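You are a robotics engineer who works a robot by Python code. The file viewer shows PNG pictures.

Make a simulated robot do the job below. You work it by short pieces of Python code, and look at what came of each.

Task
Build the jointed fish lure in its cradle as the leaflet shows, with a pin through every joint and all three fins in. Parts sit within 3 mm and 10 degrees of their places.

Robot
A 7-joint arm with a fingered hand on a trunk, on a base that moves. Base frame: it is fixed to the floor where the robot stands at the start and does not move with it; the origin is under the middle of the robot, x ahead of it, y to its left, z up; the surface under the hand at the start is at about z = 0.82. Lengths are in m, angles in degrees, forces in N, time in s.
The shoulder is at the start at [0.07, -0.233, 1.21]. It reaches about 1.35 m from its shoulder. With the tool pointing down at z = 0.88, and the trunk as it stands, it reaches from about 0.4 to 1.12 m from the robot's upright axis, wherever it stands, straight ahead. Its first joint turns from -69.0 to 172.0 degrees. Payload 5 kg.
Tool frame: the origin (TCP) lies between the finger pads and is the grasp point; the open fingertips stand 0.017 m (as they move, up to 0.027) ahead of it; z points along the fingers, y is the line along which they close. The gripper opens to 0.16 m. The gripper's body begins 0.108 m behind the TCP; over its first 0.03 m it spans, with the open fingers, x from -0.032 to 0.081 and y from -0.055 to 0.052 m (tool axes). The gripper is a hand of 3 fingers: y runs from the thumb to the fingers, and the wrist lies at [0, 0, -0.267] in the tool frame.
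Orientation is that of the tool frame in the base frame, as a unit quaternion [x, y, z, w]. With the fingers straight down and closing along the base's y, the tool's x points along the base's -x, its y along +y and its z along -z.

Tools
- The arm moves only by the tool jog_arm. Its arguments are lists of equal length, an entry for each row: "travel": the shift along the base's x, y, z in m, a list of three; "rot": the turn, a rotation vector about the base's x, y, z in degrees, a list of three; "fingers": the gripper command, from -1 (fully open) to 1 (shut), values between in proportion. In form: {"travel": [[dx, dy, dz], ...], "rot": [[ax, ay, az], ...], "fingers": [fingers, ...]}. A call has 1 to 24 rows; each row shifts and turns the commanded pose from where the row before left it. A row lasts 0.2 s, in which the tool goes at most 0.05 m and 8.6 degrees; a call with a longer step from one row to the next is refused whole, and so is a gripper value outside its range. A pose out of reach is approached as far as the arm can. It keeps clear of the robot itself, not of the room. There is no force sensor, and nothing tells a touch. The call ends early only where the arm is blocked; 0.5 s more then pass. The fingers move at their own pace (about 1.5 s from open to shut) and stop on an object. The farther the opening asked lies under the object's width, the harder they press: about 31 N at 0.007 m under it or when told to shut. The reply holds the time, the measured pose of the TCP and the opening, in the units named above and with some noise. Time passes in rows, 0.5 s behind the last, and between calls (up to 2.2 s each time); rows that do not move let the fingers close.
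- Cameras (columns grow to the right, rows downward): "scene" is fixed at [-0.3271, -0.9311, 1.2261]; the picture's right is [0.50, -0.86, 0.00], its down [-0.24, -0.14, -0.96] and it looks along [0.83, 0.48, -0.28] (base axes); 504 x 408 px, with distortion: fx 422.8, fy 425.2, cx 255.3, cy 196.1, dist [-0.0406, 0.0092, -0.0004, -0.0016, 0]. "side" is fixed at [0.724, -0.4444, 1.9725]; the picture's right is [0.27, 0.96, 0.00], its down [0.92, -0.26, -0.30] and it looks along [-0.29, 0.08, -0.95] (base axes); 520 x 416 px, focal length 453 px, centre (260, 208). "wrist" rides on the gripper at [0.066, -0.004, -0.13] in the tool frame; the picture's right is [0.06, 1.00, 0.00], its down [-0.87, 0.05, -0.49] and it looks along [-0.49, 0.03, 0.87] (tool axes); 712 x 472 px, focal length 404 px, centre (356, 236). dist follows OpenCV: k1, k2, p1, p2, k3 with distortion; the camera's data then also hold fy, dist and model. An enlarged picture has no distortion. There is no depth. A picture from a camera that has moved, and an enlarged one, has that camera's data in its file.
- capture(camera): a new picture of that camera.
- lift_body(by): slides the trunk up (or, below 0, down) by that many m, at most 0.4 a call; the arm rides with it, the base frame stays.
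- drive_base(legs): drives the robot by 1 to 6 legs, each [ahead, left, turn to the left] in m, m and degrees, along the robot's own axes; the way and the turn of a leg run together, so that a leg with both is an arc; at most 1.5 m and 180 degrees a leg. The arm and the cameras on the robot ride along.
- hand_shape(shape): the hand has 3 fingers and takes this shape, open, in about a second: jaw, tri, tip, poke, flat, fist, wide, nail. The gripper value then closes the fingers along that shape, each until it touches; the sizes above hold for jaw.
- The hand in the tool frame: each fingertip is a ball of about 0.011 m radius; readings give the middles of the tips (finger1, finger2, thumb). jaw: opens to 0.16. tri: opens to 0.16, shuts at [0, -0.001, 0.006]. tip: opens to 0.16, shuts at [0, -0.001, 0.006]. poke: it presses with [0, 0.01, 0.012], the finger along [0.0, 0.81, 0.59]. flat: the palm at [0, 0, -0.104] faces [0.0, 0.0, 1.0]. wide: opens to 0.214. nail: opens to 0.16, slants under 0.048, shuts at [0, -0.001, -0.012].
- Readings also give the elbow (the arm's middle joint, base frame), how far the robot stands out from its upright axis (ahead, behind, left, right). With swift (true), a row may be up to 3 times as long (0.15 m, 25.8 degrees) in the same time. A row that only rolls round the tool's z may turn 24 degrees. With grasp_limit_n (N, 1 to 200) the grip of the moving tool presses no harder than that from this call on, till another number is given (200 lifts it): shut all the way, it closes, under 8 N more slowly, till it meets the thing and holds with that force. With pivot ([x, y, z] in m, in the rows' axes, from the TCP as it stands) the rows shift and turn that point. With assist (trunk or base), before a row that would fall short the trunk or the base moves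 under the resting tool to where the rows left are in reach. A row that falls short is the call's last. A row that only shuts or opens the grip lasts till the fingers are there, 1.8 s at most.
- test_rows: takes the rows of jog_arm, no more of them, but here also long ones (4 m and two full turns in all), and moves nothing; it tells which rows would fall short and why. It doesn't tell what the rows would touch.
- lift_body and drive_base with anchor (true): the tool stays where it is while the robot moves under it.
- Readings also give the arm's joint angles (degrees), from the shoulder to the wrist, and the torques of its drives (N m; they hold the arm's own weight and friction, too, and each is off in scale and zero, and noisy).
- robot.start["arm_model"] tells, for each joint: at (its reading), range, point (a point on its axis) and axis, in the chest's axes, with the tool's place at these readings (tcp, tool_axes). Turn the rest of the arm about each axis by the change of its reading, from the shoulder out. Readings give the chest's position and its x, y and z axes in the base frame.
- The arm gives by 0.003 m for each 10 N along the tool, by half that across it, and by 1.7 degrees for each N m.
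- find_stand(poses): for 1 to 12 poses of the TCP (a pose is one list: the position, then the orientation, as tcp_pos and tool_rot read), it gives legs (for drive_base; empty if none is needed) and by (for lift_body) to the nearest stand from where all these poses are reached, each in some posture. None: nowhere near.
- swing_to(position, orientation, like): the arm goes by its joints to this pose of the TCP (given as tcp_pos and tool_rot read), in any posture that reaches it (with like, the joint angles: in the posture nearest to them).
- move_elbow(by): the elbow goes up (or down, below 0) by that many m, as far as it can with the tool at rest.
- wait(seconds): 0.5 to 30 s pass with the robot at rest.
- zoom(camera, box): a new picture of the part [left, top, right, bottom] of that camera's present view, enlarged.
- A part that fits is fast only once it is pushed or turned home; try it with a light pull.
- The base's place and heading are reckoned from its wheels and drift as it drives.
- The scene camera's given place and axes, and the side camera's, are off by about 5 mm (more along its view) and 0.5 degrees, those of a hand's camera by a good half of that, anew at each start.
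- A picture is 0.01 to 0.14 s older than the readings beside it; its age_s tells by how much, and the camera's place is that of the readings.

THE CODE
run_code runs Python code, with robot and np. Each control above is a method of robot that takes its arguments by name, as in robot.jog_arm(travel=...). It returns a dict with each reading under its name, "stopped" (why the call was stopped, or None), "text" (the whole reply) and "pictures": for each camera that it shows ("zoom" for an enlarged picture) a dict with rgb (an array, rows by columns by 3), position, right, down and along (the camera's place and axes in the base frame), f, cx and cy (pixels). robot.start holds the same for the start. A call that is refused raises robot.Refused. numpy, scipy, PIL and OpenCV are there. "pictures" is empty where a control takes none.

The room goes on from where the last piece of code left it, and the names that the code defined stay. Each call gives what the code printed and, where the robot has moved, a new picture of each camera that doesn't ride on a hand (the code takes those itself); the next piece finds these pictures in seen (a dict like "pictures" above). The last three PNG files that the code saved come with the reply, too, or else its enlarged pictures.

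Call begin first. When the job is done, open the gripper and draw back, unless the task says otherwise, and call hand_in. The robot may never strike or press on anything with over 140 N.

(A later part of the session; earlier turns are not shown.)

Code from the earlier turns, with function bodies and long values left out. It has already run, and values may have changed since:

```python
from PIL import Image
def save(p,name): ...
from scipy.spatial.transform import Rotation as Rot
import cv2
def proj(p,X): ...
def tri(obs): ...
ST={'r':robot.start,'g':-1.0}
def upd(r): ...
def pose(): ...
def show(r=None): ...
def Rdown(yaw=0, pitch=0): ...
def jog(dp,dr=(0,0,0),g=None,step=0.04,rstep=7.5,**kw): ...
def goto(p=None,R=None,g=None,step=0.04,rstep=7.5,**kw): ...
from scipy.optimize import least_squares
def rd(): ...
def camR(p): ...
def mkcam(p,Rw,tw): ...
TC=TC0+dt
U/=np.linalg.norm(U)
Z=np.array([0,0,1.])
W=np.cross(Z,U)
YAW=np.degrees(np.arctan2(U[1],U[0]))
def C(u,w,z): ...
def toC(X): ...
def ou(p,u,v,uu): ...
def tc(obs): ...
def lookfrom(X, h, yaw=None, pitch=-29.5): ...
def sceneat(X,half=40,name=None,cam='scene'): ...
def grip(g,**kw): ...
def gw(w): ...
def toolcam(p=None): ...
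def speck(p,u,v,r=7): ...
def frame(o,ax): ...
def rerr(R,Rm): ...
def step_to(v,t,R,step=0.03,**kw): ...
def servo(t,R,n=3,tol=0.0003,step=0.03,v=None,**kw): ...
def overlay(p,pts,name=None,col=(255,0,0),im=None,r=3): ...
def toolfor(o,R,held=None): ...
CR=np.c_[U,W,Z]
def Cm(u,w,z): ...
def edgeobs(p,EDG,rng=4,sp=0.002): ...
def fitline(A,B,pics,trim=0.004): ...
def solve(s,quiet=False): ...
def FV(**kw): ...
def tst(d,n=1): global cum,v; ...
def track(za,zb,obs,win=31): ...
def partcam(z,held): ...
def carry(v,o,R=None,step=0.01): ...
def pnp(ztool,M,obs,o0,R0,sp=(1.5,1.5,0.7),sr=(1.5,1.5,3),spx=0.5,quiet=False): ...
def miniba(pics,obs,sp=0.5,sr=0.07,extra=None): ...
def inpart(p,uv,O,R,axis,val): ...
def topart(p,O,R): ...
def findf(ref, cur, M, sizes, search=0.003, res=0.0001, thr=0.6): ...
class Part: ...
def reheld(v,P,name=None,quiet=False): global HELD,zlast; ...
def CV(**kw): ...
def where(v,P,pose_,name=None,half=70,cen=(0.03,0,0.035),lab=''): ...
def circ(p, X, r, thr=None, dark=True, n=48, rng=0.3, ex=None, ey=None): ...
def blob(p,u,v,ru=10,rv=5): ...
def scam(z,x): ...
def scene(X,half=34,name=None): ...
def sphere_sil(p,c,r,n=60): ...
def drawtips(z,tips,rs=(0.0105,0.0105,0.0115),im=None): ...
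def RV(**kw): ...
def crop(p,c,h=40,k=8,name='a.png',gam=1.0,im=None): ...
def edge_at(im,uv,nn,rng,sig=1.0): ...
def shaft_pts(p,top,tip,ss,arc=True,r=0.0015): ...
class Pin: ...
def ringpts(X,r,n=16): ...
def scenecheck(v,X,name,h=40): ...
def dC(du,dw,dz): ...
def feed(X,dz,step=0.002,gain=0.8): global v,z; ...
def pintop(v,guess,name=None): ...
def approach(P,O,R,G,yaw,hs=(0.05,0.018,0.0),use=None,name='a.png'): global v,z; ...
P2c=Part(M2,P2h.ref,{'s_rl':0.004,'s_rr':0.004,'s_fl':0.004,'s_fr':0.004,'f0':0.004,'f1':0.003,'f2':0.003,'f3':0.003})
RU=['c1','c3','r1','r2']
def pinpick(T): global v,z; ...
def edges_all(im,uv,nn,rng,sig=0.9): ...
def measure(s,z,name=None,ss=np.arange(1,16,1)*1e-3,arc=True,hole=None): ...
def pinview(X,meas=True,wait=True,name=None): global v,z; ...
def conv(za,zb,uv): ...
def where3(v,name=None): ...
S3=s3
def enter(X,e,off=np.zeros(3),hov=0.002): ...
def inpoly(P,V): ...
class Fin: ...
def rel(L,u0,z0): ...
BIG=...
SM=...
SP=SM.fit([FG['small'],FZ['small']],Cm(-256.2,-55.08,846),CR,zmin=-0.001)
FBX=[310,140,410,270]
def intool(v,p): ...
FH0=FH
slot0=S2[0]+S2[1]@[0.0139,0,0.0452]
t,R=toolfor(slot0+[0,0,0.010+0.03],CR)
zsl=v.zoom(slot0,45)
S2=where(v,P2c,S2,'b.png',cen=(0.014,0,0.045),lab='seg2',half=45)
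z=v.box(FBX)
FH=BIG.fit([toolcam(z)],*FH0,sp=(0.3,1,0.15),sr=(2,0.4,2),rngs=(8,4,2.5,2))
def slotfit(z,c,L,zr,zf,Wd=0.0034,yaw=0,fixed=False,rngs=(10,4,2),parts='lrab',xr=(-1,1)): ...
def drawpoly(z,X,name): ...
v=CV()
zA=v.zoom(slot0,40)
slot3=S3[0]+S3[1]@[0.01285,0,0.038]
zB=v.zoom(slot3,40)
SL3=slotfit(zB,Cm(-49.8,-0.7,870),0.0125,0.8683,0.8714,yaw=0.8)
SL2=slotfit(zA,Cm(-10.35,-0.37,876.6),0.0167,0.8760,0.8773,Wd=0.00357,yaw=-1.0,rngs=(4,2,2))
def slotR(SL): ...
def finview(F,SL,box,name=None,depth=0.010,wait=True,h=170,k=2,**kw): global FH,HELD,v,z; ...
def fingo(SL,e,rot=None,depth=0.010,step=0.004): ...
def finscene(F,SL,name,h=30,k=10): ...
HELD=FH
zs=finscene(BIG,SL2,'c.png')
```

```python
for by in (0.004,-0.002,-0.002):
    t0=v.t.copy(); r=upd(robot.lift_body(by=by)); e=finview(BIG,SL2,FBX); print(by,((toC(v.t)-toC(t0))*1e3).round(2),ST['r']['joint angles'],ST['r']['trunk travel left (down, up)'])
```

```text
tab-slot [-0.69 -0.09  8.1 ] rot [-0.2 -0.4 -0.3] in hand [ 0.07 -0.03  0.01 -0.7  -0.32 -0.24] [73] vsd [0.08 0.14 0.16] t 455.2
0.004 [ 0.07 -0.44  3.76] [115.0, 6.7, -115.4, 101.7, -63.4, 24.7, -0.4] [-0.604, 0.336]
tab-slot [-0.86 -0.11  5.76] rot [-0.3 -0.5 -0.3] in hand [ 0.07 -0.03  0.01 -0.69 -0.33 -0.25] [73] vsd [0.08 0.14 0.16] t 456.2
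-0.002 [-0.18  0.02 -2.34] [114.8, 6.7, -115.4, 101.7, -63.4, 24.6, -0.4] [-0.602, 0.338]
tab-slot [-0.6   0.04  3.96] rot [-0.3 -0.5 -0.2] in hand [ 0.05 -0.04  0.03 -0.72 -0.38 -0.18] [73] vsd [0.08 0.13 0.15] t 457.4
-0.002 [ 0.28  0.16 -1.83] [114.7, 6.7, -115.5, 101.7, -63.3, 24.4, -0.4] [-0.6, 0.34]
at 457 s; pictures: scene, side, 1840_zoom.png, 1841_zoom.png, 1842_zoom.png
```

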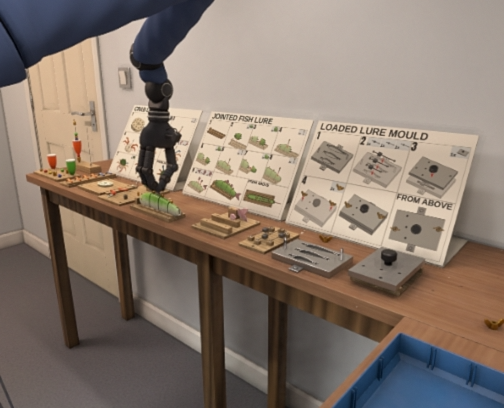

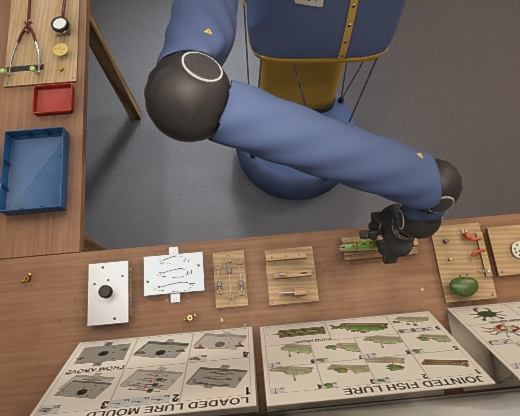

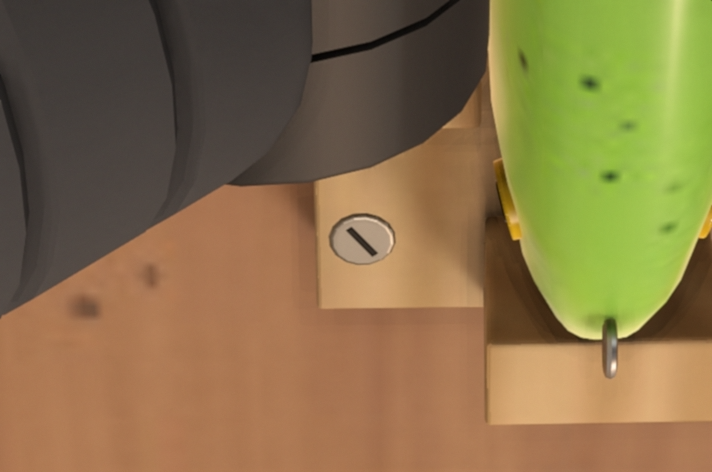

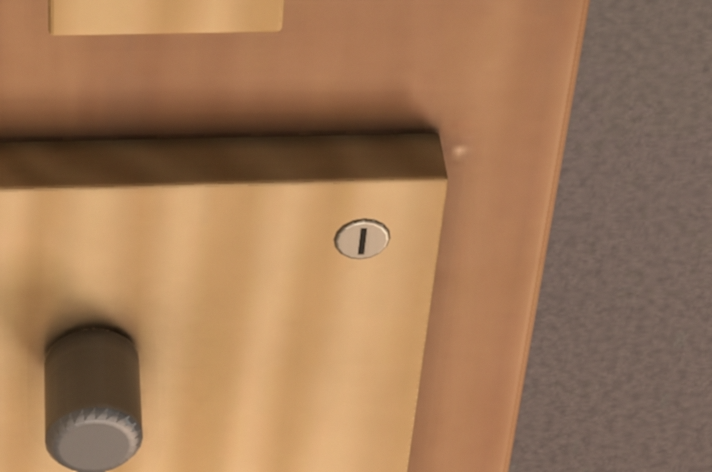

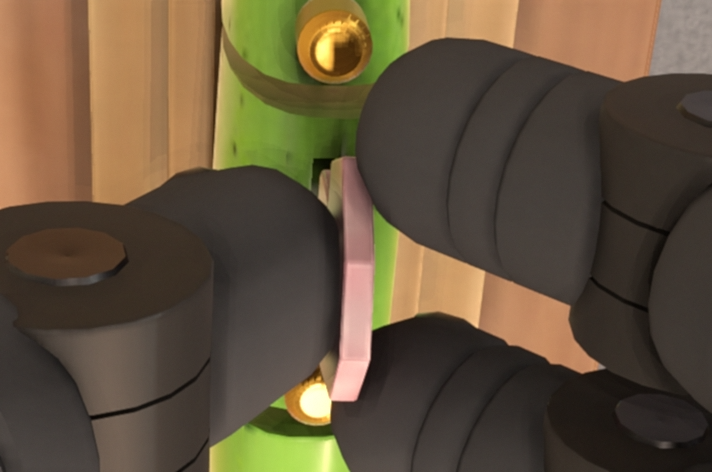

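```python
def centre(F,SL,box,e,tgt,tol=(0.0003,0.0002,0.0007),n=12,**kw):
    for i in range(n):
        d=np.array(tgt)-e
        if (np.abs(d)<tol).all(): return e,True
        jog(slotR(SL)@(d*0.65),step=0.002); e=finview(F,SL,box,**kw)
    return e,bool((np.abs(np.array(tgt)-e)<tol).all())
e,ok=centre(BIG,SL2,FBX,e,[0.0,0.0001,0.002]); print(ok)
BIG.draw(z,v.world(FH[0]),v.R@FH[1],'a.png',c=(335,180),h=60,k=6,extra=[(SL2['cor'],(0,0,255))]); zs=finscene(BIG,SL2,'b.png')
```

```text
tab-slot [-0.13  0.12  2.8 ] rot [-0.7 -0.4 -0.2] in hand [ 0.07 -0.18  0.01 -1.17 -0.35 -0.17] [71] vsd [0.07 0.13 0.15] t 458.4
tab-slot [-0.22  0.    2.66] rot [-0.6 -0.4 -0.3] in hand [ 0.07 -0.14  0.   -1.04 -0.34 -0.26] [71] vsd [0.07 0.13 0.15] t 459.2
True
at 459 s; pictures: scene, side, a.png, b.png
```

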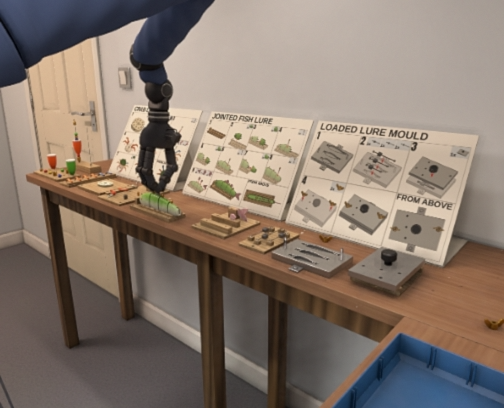

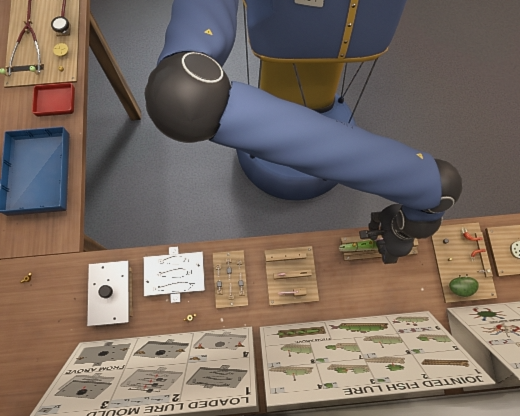

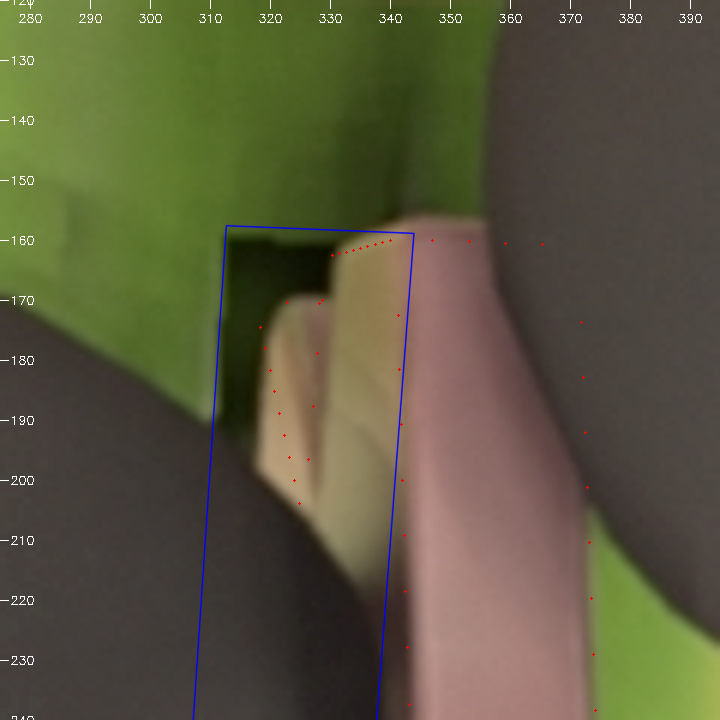

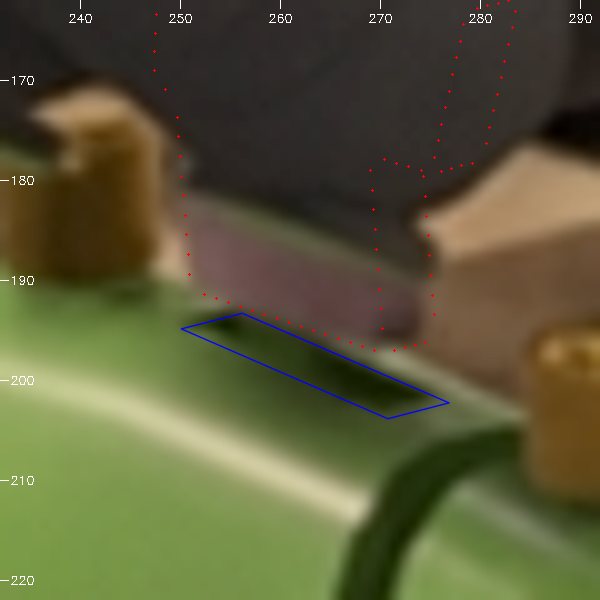

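```python
def sink(F,SL,box,by,**kw):
    t0=v.t.copy(); upd(robot.lift_body(by=-by)); e=finview(F,SL,box,**kw); print('   moved',((toC(v.t)-toC(t0))*1e3).round(2),ST['r']['joint torques']); return e
e=sink(BIG,SL2,FBX,0.0025); e=sink(BIG,SL2,FBX,0.002)
BIG.draw(z,v.world(FH[0]),v.R@FH[1],'a.png',c=(335,180),h=60,k=6,extra=[(SL2['cor'],(0,0,255))]); zs=finscene(BIG,SL2,'b.png'); save(z,'c.png')
```

```text
tab-slot [-0.05 -0.56 -0.27] rot [-1.4 -0.4 -0.1] in hand [ 0.08 -0.34  0.01 -1.9  -0.34 -0.07] [72] vsd [0.07 0.13 0.14] t 460.3
   moved [ 0.17 -0.23 -2.94] [52.75, 5.15, 14.07, -1.11, 0.2, 0.16, 0.12]
tab-slot [-0.21 -0.33 -2.44] rot [-0.7 -0.5 -0.1] in hand [ 0.1  -0.05  0.02 -1.1  -0.44 -0.05] [78] vsd [0.07 0.13 0.15] t 461.7
   moved [-0.21 -0.17 -2.18] [53.22, 4.54, 14.11, -1.13, 0.19, 0.24, 0.11]
at 462 s; pictures: scene, side, a.png, b.png, c.png
```

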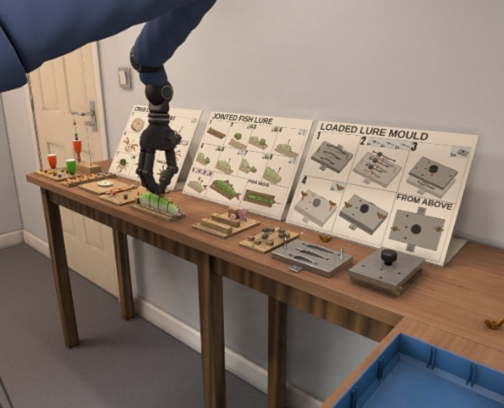

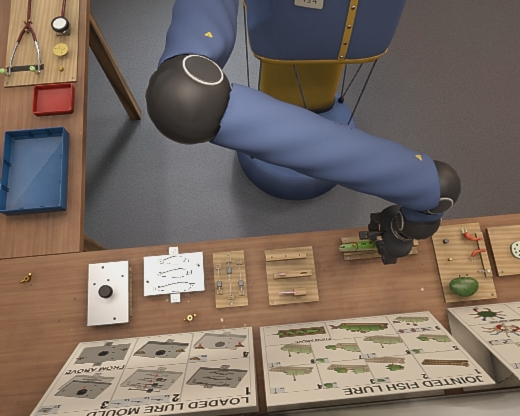

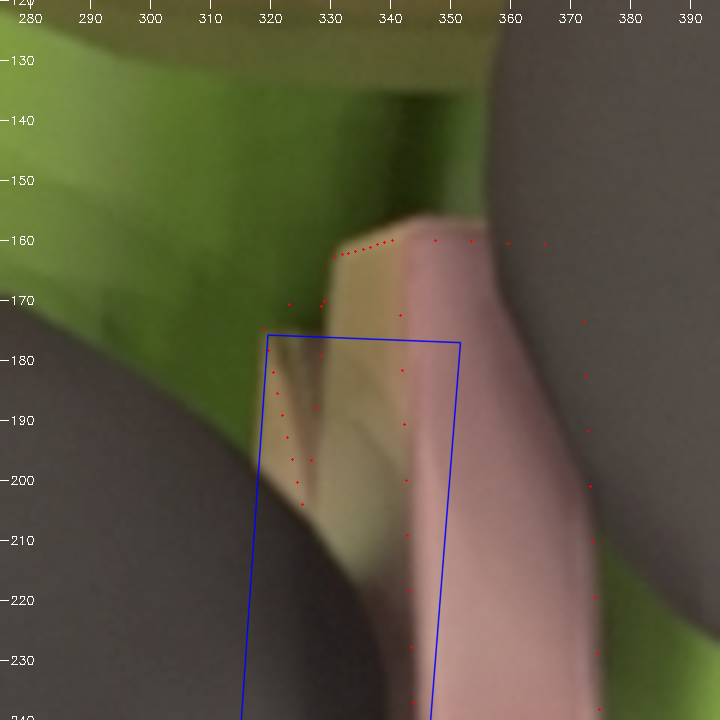

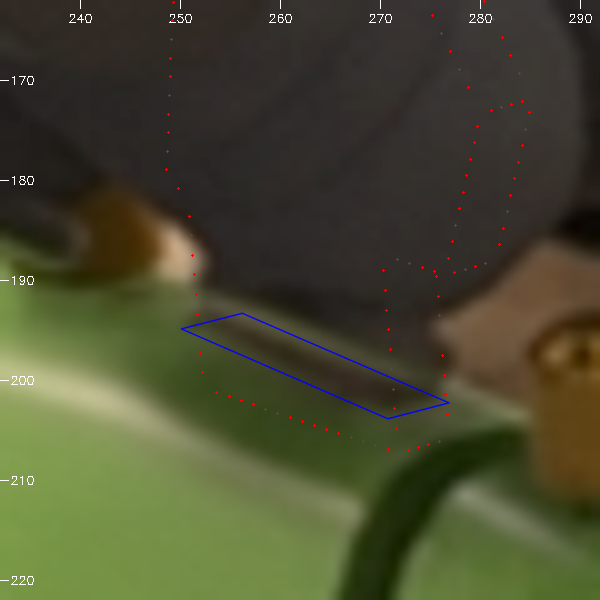

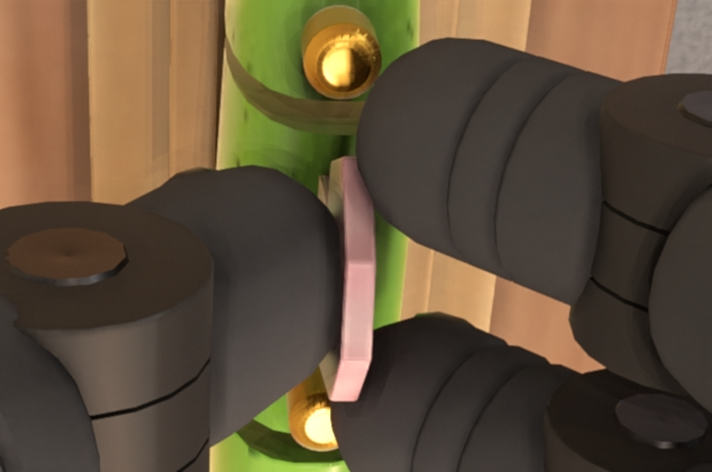

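```python
e=sink(BIG,SL2,FBX,0.002,zmin=-0.003); e=sink(BIG,SL2,FBX,0.002,zmin=-0.002)
grip(gw(0.014)); rd(); jog([0,0,0.03],step=0.006); v=CV(); z=v.zoom(SL2['c']+[0,0,0.008],45); zs=scene(SL2['c'],34,'b.png')
o0=SL2['c']+[0,0,0.001]
bp=BIG.fit([z,zs],o0,slotR(SL2),sp=(0.5,0.5,2),sr=(2,2,1),zmin=0.0,rngs=(20,8,3,2)); print((bp[0]-SL2['c'])@slotR(SL2)*1e3)
BIG.draw(z,*bp,'a.png',h=170,k=2); BIG.draw(zs,*bp,'c.png',h=40,k=8)
```

```text
tab-slot [-0.03 -0.31 -4.23] rot [-0.7 -0.5 -0.2] in hand [ 0.08 -0.05  0.   -1.11 -0.38 -0.1 ] [74] vsd [0.07 0.13 0.15] t 462.8
   moved [ 0.22  0.04 -1.77] [53.55, 5.29, 14.22, -1.18, 0.32, 0.19, 0.11]
tab-slot [-0.04 -0.66 -6.08] rot [-1.4 -0.3  0.2] in hand [ 0.06 -0.06 -0.02 -1.86 -0.24  0.24] [74] vsd [0.06 0.13 0.14] t 464.0
   moved [ 0.04 -0.25 -1.84] [52.81, 5.38, 14.11, -1.16, 0.25, 0.17, 0.11]
fin fit [ 0.49 -0.11  0.65  0.64 -0.5  -0.07] sd [0.09 0.1  0.1  0.3  0.4  0.19] [73, 102] med 0.31
[ 0.4869 -0.1127  1.6493]
at 468 s; pictures: scene, side, b.png, a.png, c.png
```

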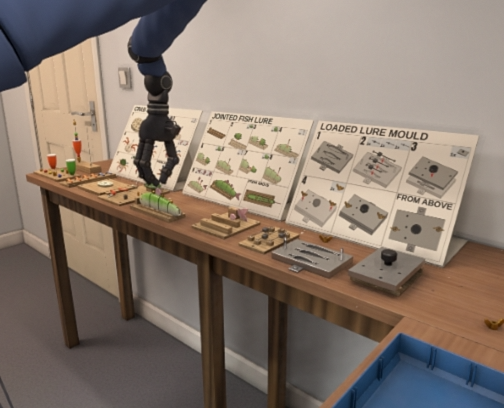

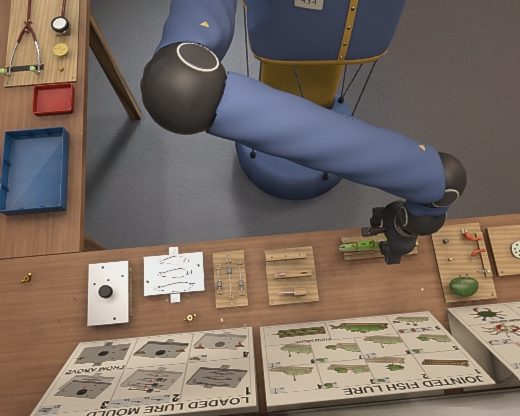

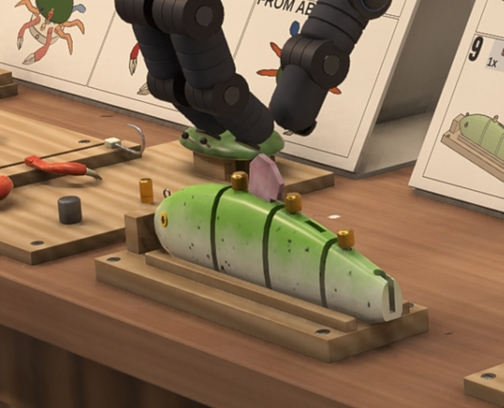

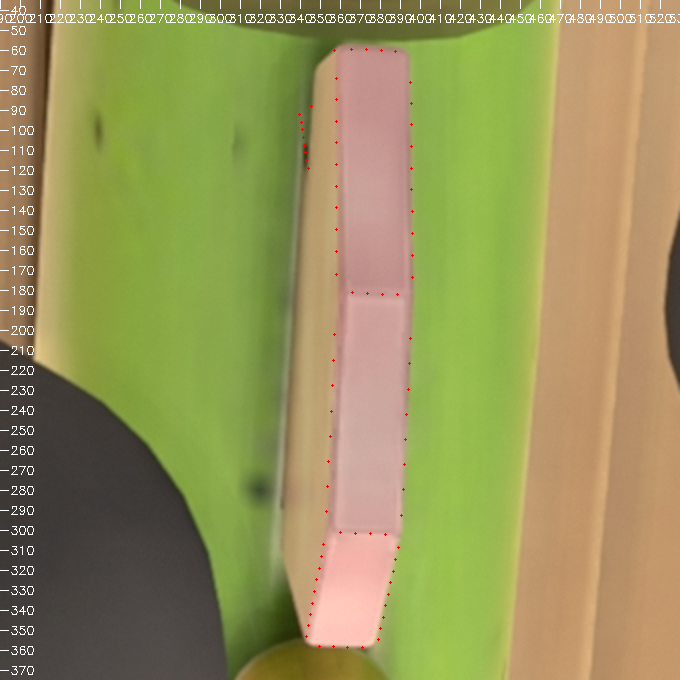

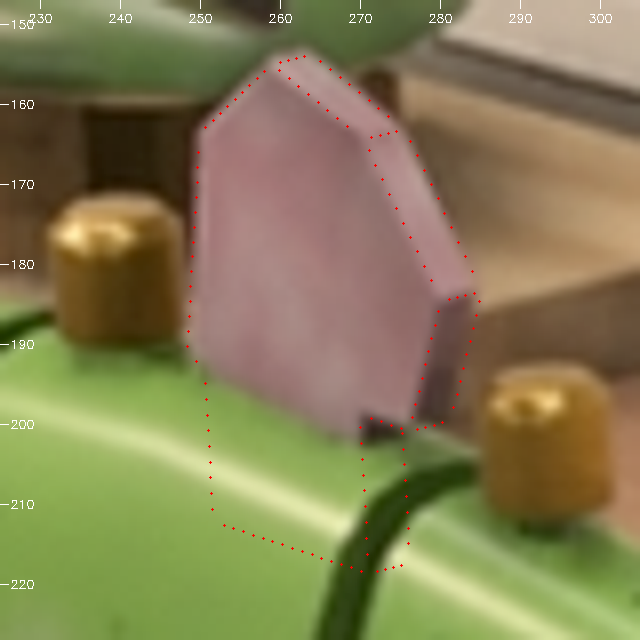

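```python
BIGP=bp
goto(C(-0.01,-0.001,0.93),Rdown(YAW)); v=CV(); zB=v.zoom(SL3['c'],40)
SL3=slotfit(zB,Cm(-49.9,-0.66,870),0.0127,0.8683,0.8714,Wd=0.00357,yaw=0.6,rngs=(6,3,2)); drawpoly(zB,[SL3['cor']],'a.png')
Tt_=np.array([0,-8.9,4.6])*1e-3;Ft_=np.array([15,9.0,6.3])*1e-3
PP_=Tt_+(Ft_-Tt_)*13/25; d_=(Ft_-Tt_)/np.linalg.norm(Ft_-Tt_); e_=np.cross(d_,[0,0,1]);e_/=np.linalg.norm(e_); print(e_,d_,PP_)
a8=np.radians(8); ew=U*np.cos(a8)-Z*np.sin(a8)
RS=Rot.from_matrix(np.c_[ew,-W,np.cross(ew,-W)]@np.c_[e_,d_,np.cross(e_,d_)].T); print(RS.as_matrix())
tS=SP[0]+SP[1]@[-0.0033,0,0.0095]-RS.apply(PP_)
jog([0,0,0.02]); p0,R0=pose(); mid=Rdown(YAW+70)
print(robot.test_rows(travel=[list(tS+[0,0,0.07]-p0),[0,0,0],[0,0,-0.07]],rot=[list((mid*R0.inv()).as_rotvec(degrees=True)),list((RS*mid.inv()).as_rotvec(degrees=True)),[0,0,0]],fingers=[0.8]*3)['text'])
for nm,c in dict(thumb=[0,-0.0157,0.0046],f1=[0.015,0.015,0.0063],f2=[-0.015,0.015,0.0058],f2shut=[-0.015,0.006,0.0055],cam=TC).items(): print(nm,(toC(tS+RS.apply(c))*1e3).round(1))
```

```text
slot centre [-50.14  -0.69 869.85] yaw 0.71 len 12.70 wid 3.54 52 0.09
[ 0.7665 -0.6423  0.    ] [0.6406 0.7644 0.0726] [0.0078 0.0004 0.0055]
[[ 0.7661  0.641   0.0469]
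 [ 0.6399 -0.7538 -0.1495]
 [-0.0605  0.1445 -0.9877]]
every row is in reach
fingertips at the last pose, as now bent (base frame): [[0.583, -0.346, 0.857], [0.56, -0.366, 0.858], [0.548, -0.329, 0.854]]
thumb [-255.2  -37.7  854.5]
f1 [-263.3  -70.9  856.3]
f2 [-286.2  -51.6  858.6]
f2shut [-280.5  -44.7  857.6]
cam [-193.2  -80.1  981.1]
at 470 s; pictures: scene, side, a.png
```

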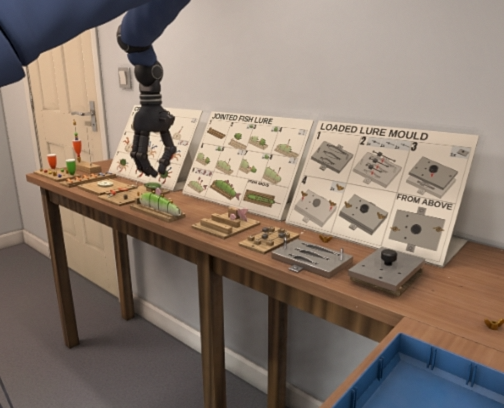

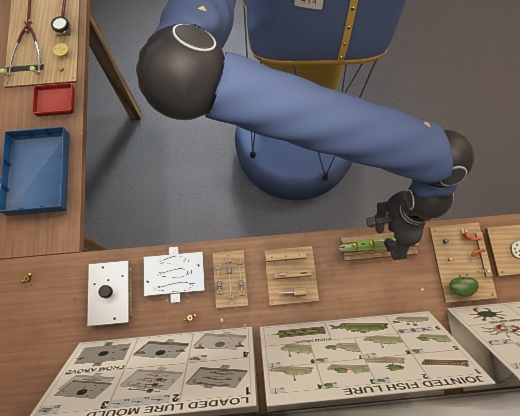

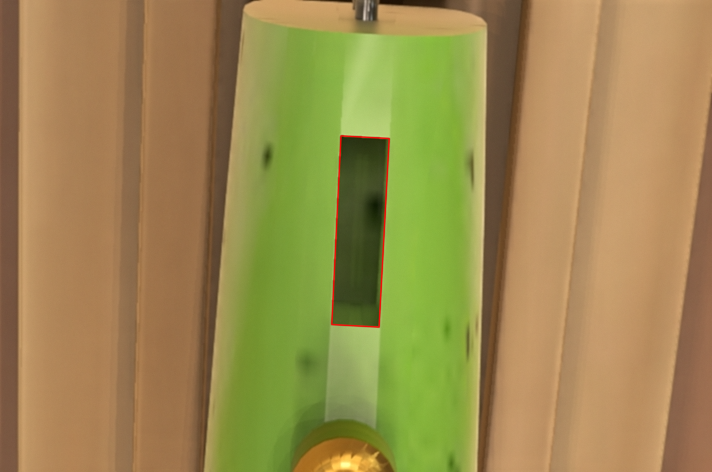

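```python
grip(gw(0.010),grasp_limit_n=7)
goto(C(-0.14,-0.03,0.96),mid); goto(tS+[0,0,0.07],RS); goto(tS+[0,0,0.035],RS); show()
v=servo(tS+[0,0,0.018],RS,n=1,step=0.008,use=RU); save(v.p,'a.png')
v=servo(tS,RS,n=4,tol=0.0006,step=0.004,v=v,use=RU); print(v.sd)
SBX=[305,130,405,250]
z=v.box(SBX); SM.fit([z],*SP,zmin=-0.001,sp=(0.5,0.5,0.2),sr=(1,1,1)); SM.draw(z,*SP,'b.png',h=170,k=2); scene(tS,34,'c.png');
```

```text
t 476.6 tcp [0.5607, -0.3454, 0.897] x [ 0.7634  0.6428 -0.063 ] z [ 0.0443 -0.1494 -0.9878] w 0.0106 tips [[0.015, 0.0164, 0.0066], [-0.015, 0.0156, 0.006], [-0.0004, -0.017, 0.0037]] q [122.8, 20.9, -130.2, 110.1, -62.2, 14.0, -152.6]
err uwz [0.62 0.19 0.98] rot [-0.38 -0.06 -0.22] ['r1', 'r2']
err uwz [ 0.61  2.24 -0.43] rot [ 0.35 -0.17 -0.24] ['r1', 'r2']
err uwz [-0.57 -0.73  0.17] rot [-0.16 -0.09  0.17] ['r1', 'r2']
err uwz [-0.72  0.45 -0.28] rot [-0.14 -0.1   0.17] ['r1', 'r2']
err uwz [ 0.42  0.11 -0.09] rot [0.35 0.21 0.18] ['r1', 'r2']
[0.0532 0.0656 0.0382 0.0609 0.0546 0.0232]
fin fit [-0.01 -0.16 -0.09 -0.78 -0.59  0.08] sd [0.09 0.06 0.17 0.27 0.33 0.24] [71] med 0.18
at 484 s; pictures: scene, side, a.png, b.png, c.png
```

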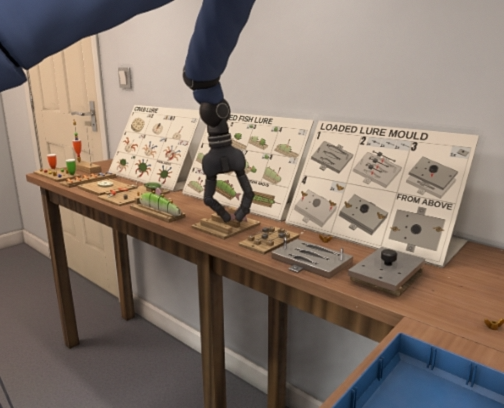

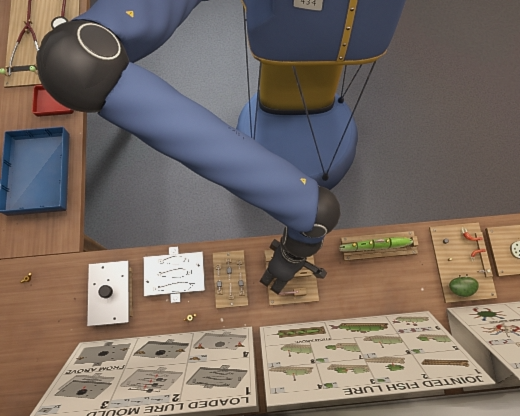

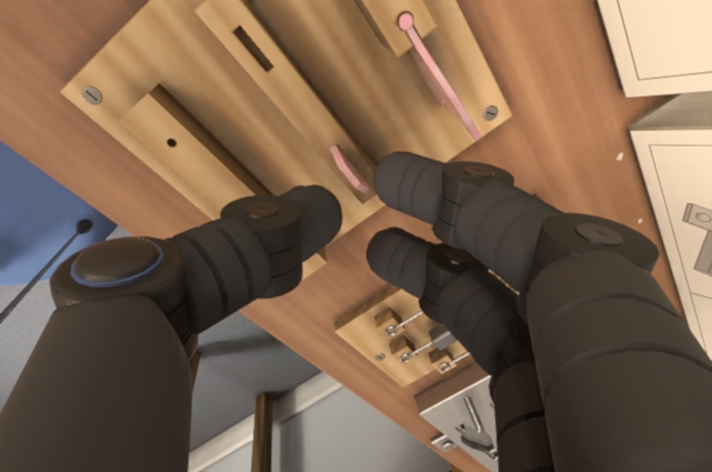

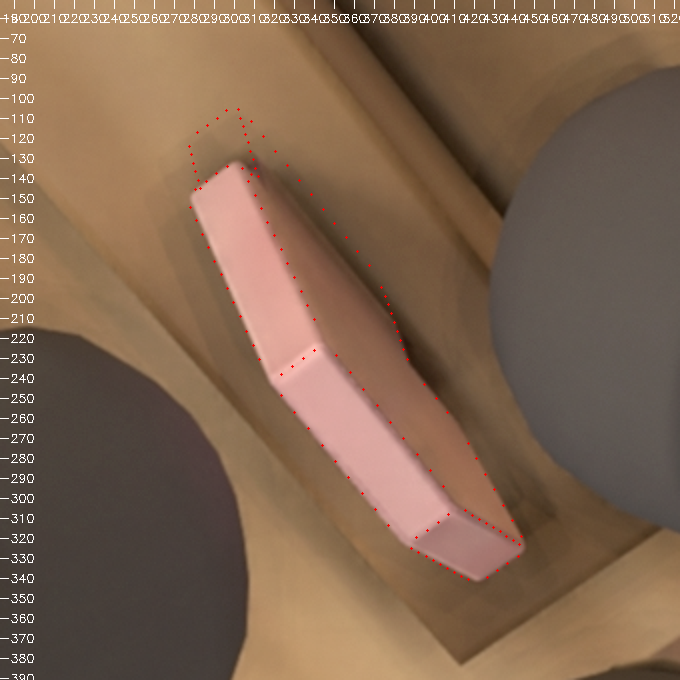

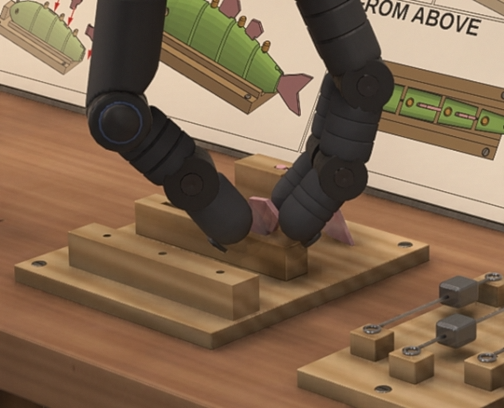

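```python
grip(gw(0.004),grasp_limit_n=7); v=RV(wait=False); show(); v.box(SBX,'c.png')
grip(1.0,grasp_limit_n=7); v=RV(); show(); z=v.box(SBX)
sp_=SM.fit([z],*SP,zmin=-0.001,sp=(0.5,1,0.2),sr=(3,2,4),rngs=(16,6,2.5,2)); SM.draw(z,*sp_,'a.png',h=170,k=2); save(v.p,'b.png')
```

```text
t 485.2 tcp [0.5585, -0.3424, 0.8618] x [ 0.7645  0.6417 -0.0608] z [ 0.0421 -0.1439 -0.9887] w 0.0041 tips [[0.0156, 0.0104, 0.0056], [-0.0143, 0.0105, 0.005], [0.0004, -0.0109, 0.0036]] q [119.9, 20.6, -130.6, 109.9, -61.1, 11.5, -152.0]
t 486.4 tcp [0.5587, -0.3424, 0.8617] x [ 0.7645  0.6417 -0.0608] z [ 0.0421 -0.1439 -0.9887] w 0.0 tips [[0.0149, 0.0093, 0.0067], [-0.0154, 0.0067, 0.0056], [-0.0005, -0.0089, 0.0039]] q [119.9, 20.6, -130.6, 109.9, -61.1, 11.5, -152.0]
fin fit [-0.45 -0.38  0.03  1.57 -1.33  0.72] sd [0.1  0.06 0.19 0.23 0.57 0.2 ] [68] med 0.14
at 486 s; pictures: scene, side, c.png, a.png, b.png
```

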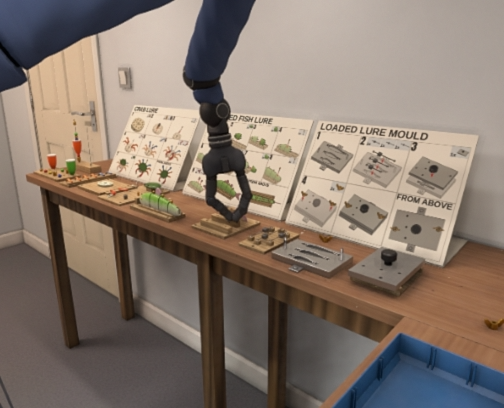

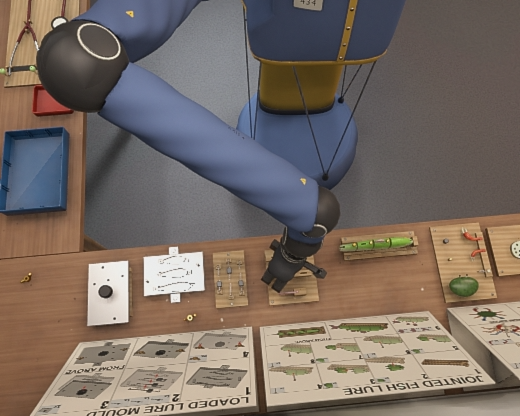

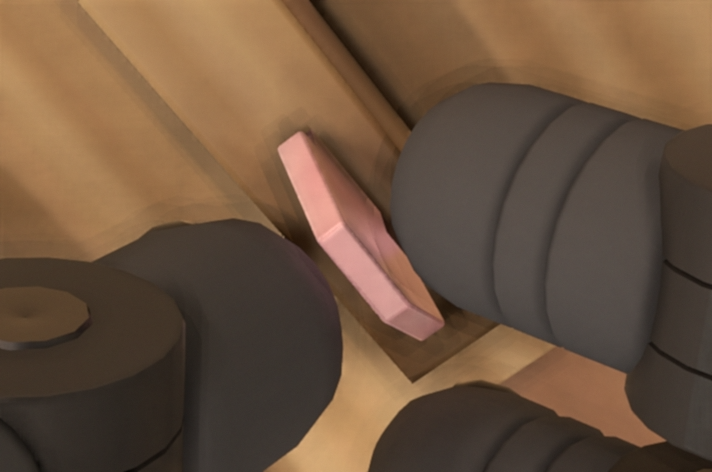

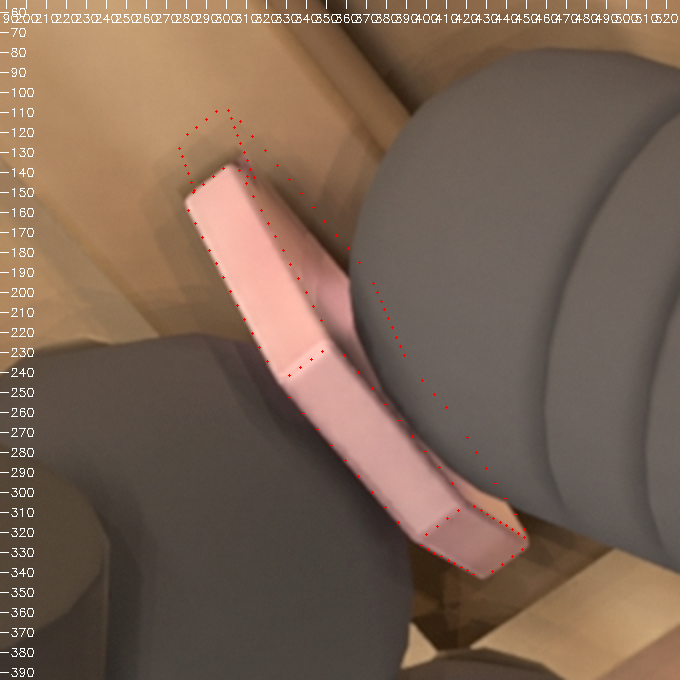

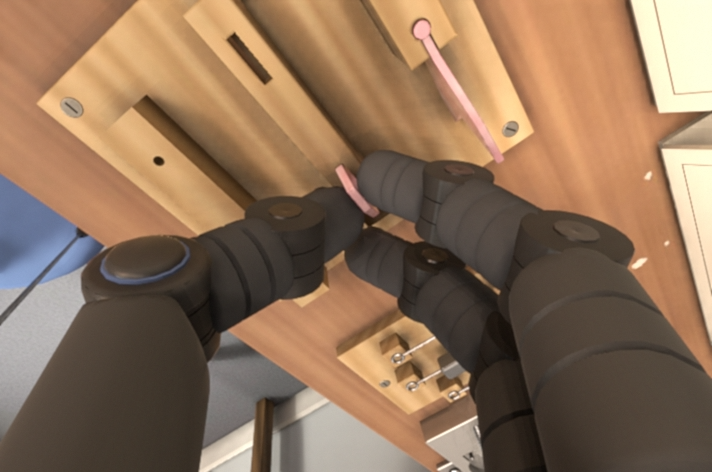

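```python
FH=(v.tool(sp_[0]),v.R.T@sp_[1])
upd(robot.lift_body(by=0.006)); upd(robot.lift_body(by=0.006)); jog([0,0,0.018],step=0.005); v=RV(); z=v.box(SBX); show()
FH=SM.fit([toolcam(z)],*FH,sp=(0.7,1,0.3),sr=(3,3,3),rngs=(12,6,2.5,2)); SM.draw(toolcam(z),*FH,'a.png',h=170,k=2)
zs=scene(v.world(FH[0]),34,'b.png'); SM.draw(zs,v.world(FH[0]),v.R@FH[1],'c.png',h=40,k=8); print(Rot.from_matrix(CR.T@v.R@FH[1]).as_rotvec(degrees=True))
```

```text
t 489.4 tcp [0.5589, -0.3417, 0.8907] x [ 0.7645  0.6417 -0.0608] z [ 0.0421 -0.1439 -0.9887] w 0.0 tips [[0.0147, 0.0089, 0.0072], [-0.0154, 0.0067, 0.0056], [-0.0005, -0.0073, 0.0036]] q [121.1, 21.1, -129.7, 110.1, -62.2, 12.7, -152.3]
fin fit [ 0.42  0.35  0.   -0.25 -1.09  2.92] sd [0.13 0.07 0.24 0.28 0.38 0.28] [67] med 0.26
[ 1.8537 -2.9073  3.6093]
at 489 s; pictures: scene, side, a.png, b.png, c.png
```

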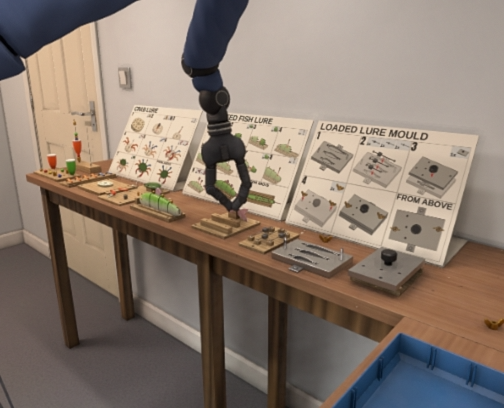

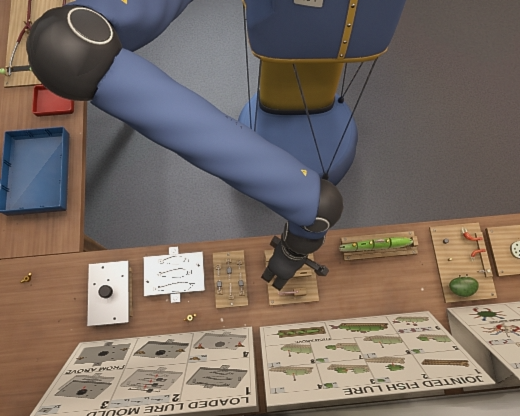

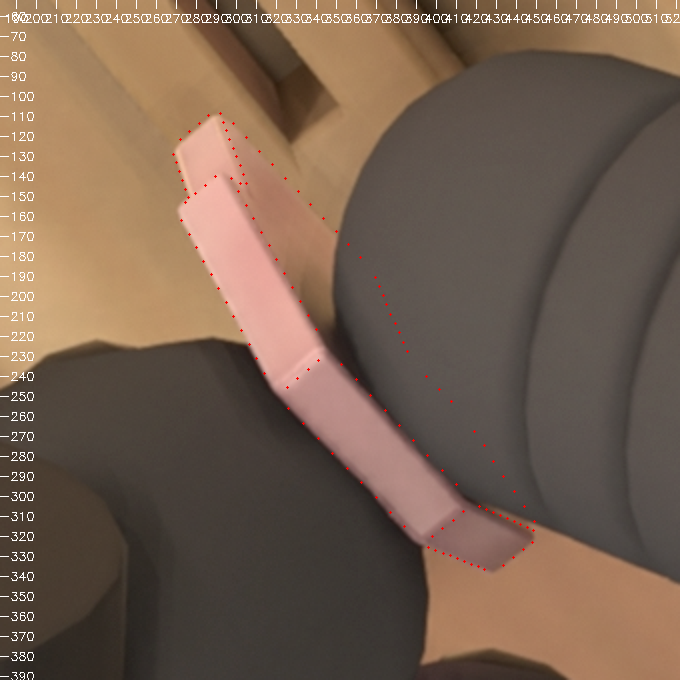

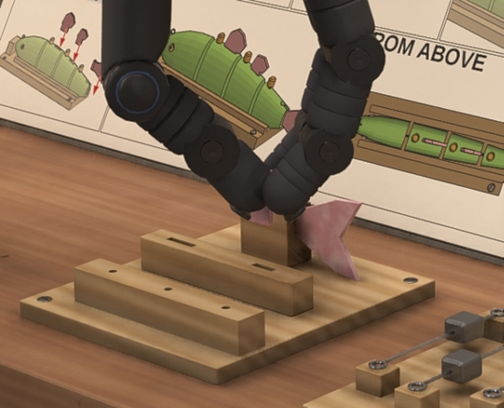

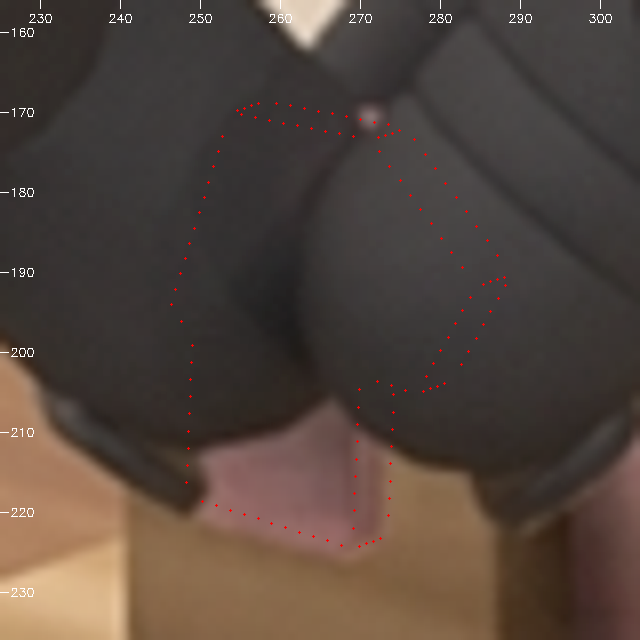

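```python
SM.V[0,1]=SM.V[8,1]=-0.0105
FH=SM.fit([toolcam(z),intool(v,zs)],*FH,sp=(0.7,1,0.3),sr=(3,3,3),rngs=(4,3,2.5,2)); FH0=FH; HELD=FH
print(Rot.from_matrix(CR.T@v.R@FH[1]).as_rotvec(degrees=True))
jog([0,0,0.045],step=0.02)
t,R=toolfor(SL3['c']+[0,0,0.0105+0.035],slotR(SL3)); goto(t+[0,0,0.01],R,step=0.03); show()
KW=dict(depth=0.0105,sp=(0.7,1,0.2),sr=(3,3,3),rngs=(8,4,2.5,2))
e=finview(SM,SL3,SBX,**KW)
fingo(SL3,[0,0,0.016],depth=0.0105,step=0.008); e=finview(SM,SL3,SBX,'a.png',**KW); save(v.p,'b.png'); zs=finscene(SM,SL3,'c.png',h=45,k=7)
for nm,c in dict(thumb=[0,-0.0075,0.004],f1=[0.015,0.009,0.0065],f2=[-0.015,0.0067,0.0056]).items(): print(nm,(toC(v.world(c))*1e3).round(1))
```

```text
fin fit [-0.11  0.14 -0.26  0.41 -0.1  -0.36] sd [0.06 0.05 0.09 0.28 0.37 0.29] [66, 30] med 0.33
[ 2.2761 -2.9915  3.2598]
t 492.5 tcp [0.5385, -0.1275, 0.9401] x [ 0.7926  0.6043 -0.0815] z [ 0.0627 -0.2138 -0.9749] w 0.0 tips [[0.0148, 0.0082, 0.007], [-0.0144, 0.0062, 0.0062], [-0.0005, -0.0073, 0.0036]] q [122.4, 2.7, -118.8, 108.6, -67.5, 18.3, -132.1]
tab-slot [-0.76  2.36 43.28] rot [-0.1  3.   0.5] in hand [-0.16 -0.07 -0.01 -0.18  2.72  0.45] [61] vsd [0.12 0.09 0.16] t 493.0
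tab-slot [ 0.33 -0.97 17.22] rot [ 0.2 -1.4 -0.1] in hand [-0.09 -0.03  0.   -0.02  1.42  0.31] [58] vsd [0.09 0.07 0.14] t 494.7
thumb [-53.    9.7 907.6]
f1 [-53.4 -12.8 907.2]
f2 [-73.7   9.4 909. ]
at 495 s; pictures: scene, side, a.png, b.png, c.png
```

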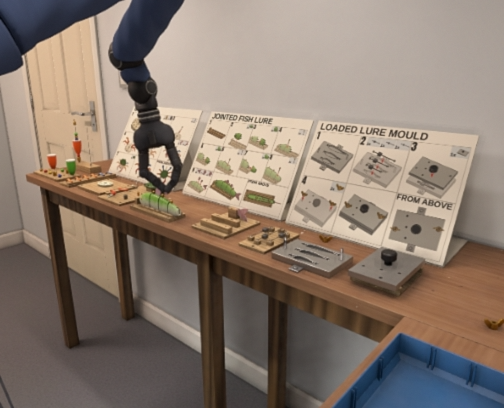

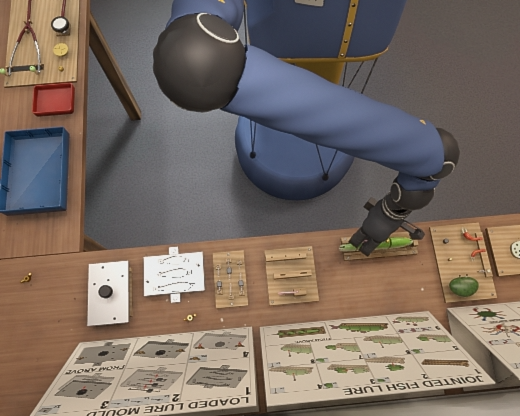

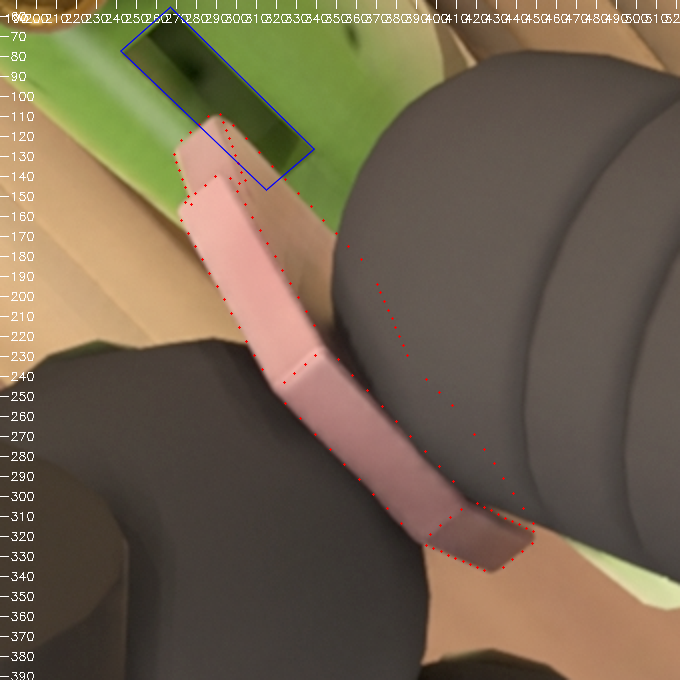

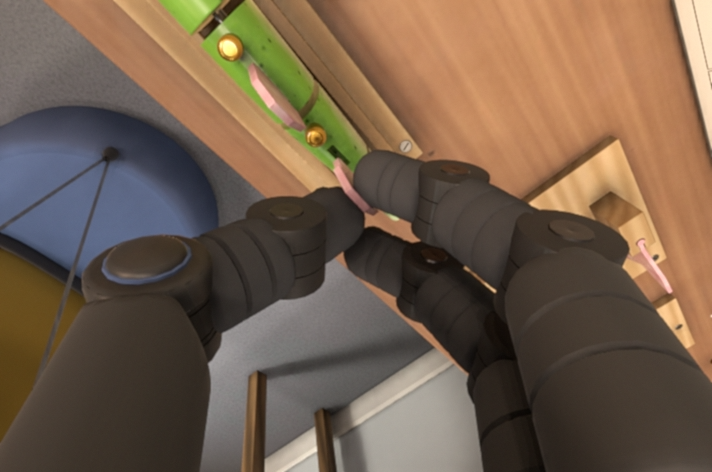

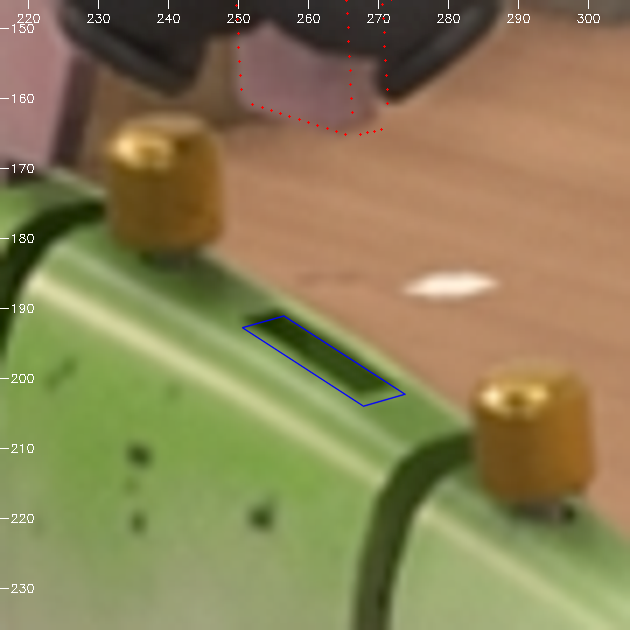

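```python
SL3['c']=SL3['c']+[0,0,0.0003]; SL3['cor']=SL3['cor']+[0,0,0.0003]
FH0=(FH0[0],FH0[1]@Rot.from_rotvec([0,0.8,0],degrees=True).as_matrix())
KW=dict(depth=0.0105,sp=(0.5,1,0.1),sr=(3,0.5,3),rngs=(6,3,2.5,2))
e=finview(SM,SL3,SBX,wait=False,**KW)
fingo(SL3,[-0.0003,0,0.007],depth=0.0105); e=finview(SM,SL3,SBX,**KW)
e,ok=centre(SM,SL3,SBX,e,[-0.0003,0.0,0.0034],tol=(0.00035,0.00015,0.0007),**KW); print(ok)
SM.draw(z,v.world(FH[0]),v.R@FH[1],'a.png',c=(300,140),h=60,k=6,extra=[(SL3['cor'],(0,0,255))]); zs=finscene(SM,SL3,'b.png'); save(z,'c.png')
```

```text
tab-slot [ 0.42 -0.98 16.87] rot [ 0.1 -1.8 -0.1] in hand [-0.06 -0.04 -0.01 -0.09  0.21  0.3 ] [57] vsd [0.09 0.07 0.14] t 494.7
tab-slot [ 0.29 -0.02  7.81] rot [-0.  -0.2 -0.3] in hand [-0.05  0.02 -0.01  0.18  0.12  0.12] [63] vsd [0.09 0.08 0.14] t 496.2
tab-slot [-0.89  0.06  4.92] rot [-0.3 -0.2 -0.1] in hand [-0.05 -0.03 -0.   -0.08  0.09  0.32] [60] vsd [0.08 0.08 0.13] t 497.3
tab-slot [-0.48 -0.5   4.08] rot [-0.3 -0.2 -0.1] in hand [-0.05 -0.03 -0.01 -0.04  0.12  0.33] [57] vsd [0.08 0.16 0.14] t 498.5
tab-slot [ 0.11 -0.1   3.04] rot [-0.2 -0.2 -0.2] in hand [-0.05 -0.02 -0.   -0.    0.09  0.27] [55] vsd [0.08 0.18 0.14] t 499.4
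tab-slot [-0.2  -0.46  3.89] rot [-0.2 -0.2 -0.2] in hand [-0.05 -0.02 -0.   -0.03  0.09  0.31] [53] vsd [0.08 0.13 0.13] t 500.3
tab-slot [0.17 0.06 3.59] rot [ 0.  -0.2 -0.4] in hand [-0.06  0.03 -0.    0.21  0.11  0.06] [61] vsd [0.08 0.18 0.15] t 501.3
tab-slot [-0.95  0.15  3.37] rot [-0.2 -0.1 -0.1] in hand [-0.05 -0.03 -0.   -0.08  0.19  0.32] [53] vsd [0.08 0.17 0.14] t 502.1
tab-slot [-0.07  0.18  2.99] rot [-0.2 -0.2 -0.1] in hand [-0.05 -0.02 -0.   -0.03  0.09  0.27] [59] vsd [0.08 0.18 0.15] t 503.2
tab-slot [0.1  0.26 3.11] rot [ 0.  -0.2 -0.4] in hand [-0.06  0.02 -0.01  0.19  0.12  0.1 ] [61] vsd [0.08 0.18 0.14] t 503.9
tab-slot [0.11 0.16 3.12] rot [-0.2 -0.2 -0.2] in hand [-0.05 -0.02 -0.   -0.03  0.12  0.26] [56] vsd [0.08 0.18 0.14] t 504.7
tab-slot [-0.29 -0.15  3.89] rot [-0.2 -0.2 -0.1] in hand [-0.05 -0.02 -0.   -0.05  0.08  0.3 ] [55] vsd [0.08 0.16 0.14] t 505.6
True
at 506 s; pictures: scene, side, a.png, b.png, c.png
```

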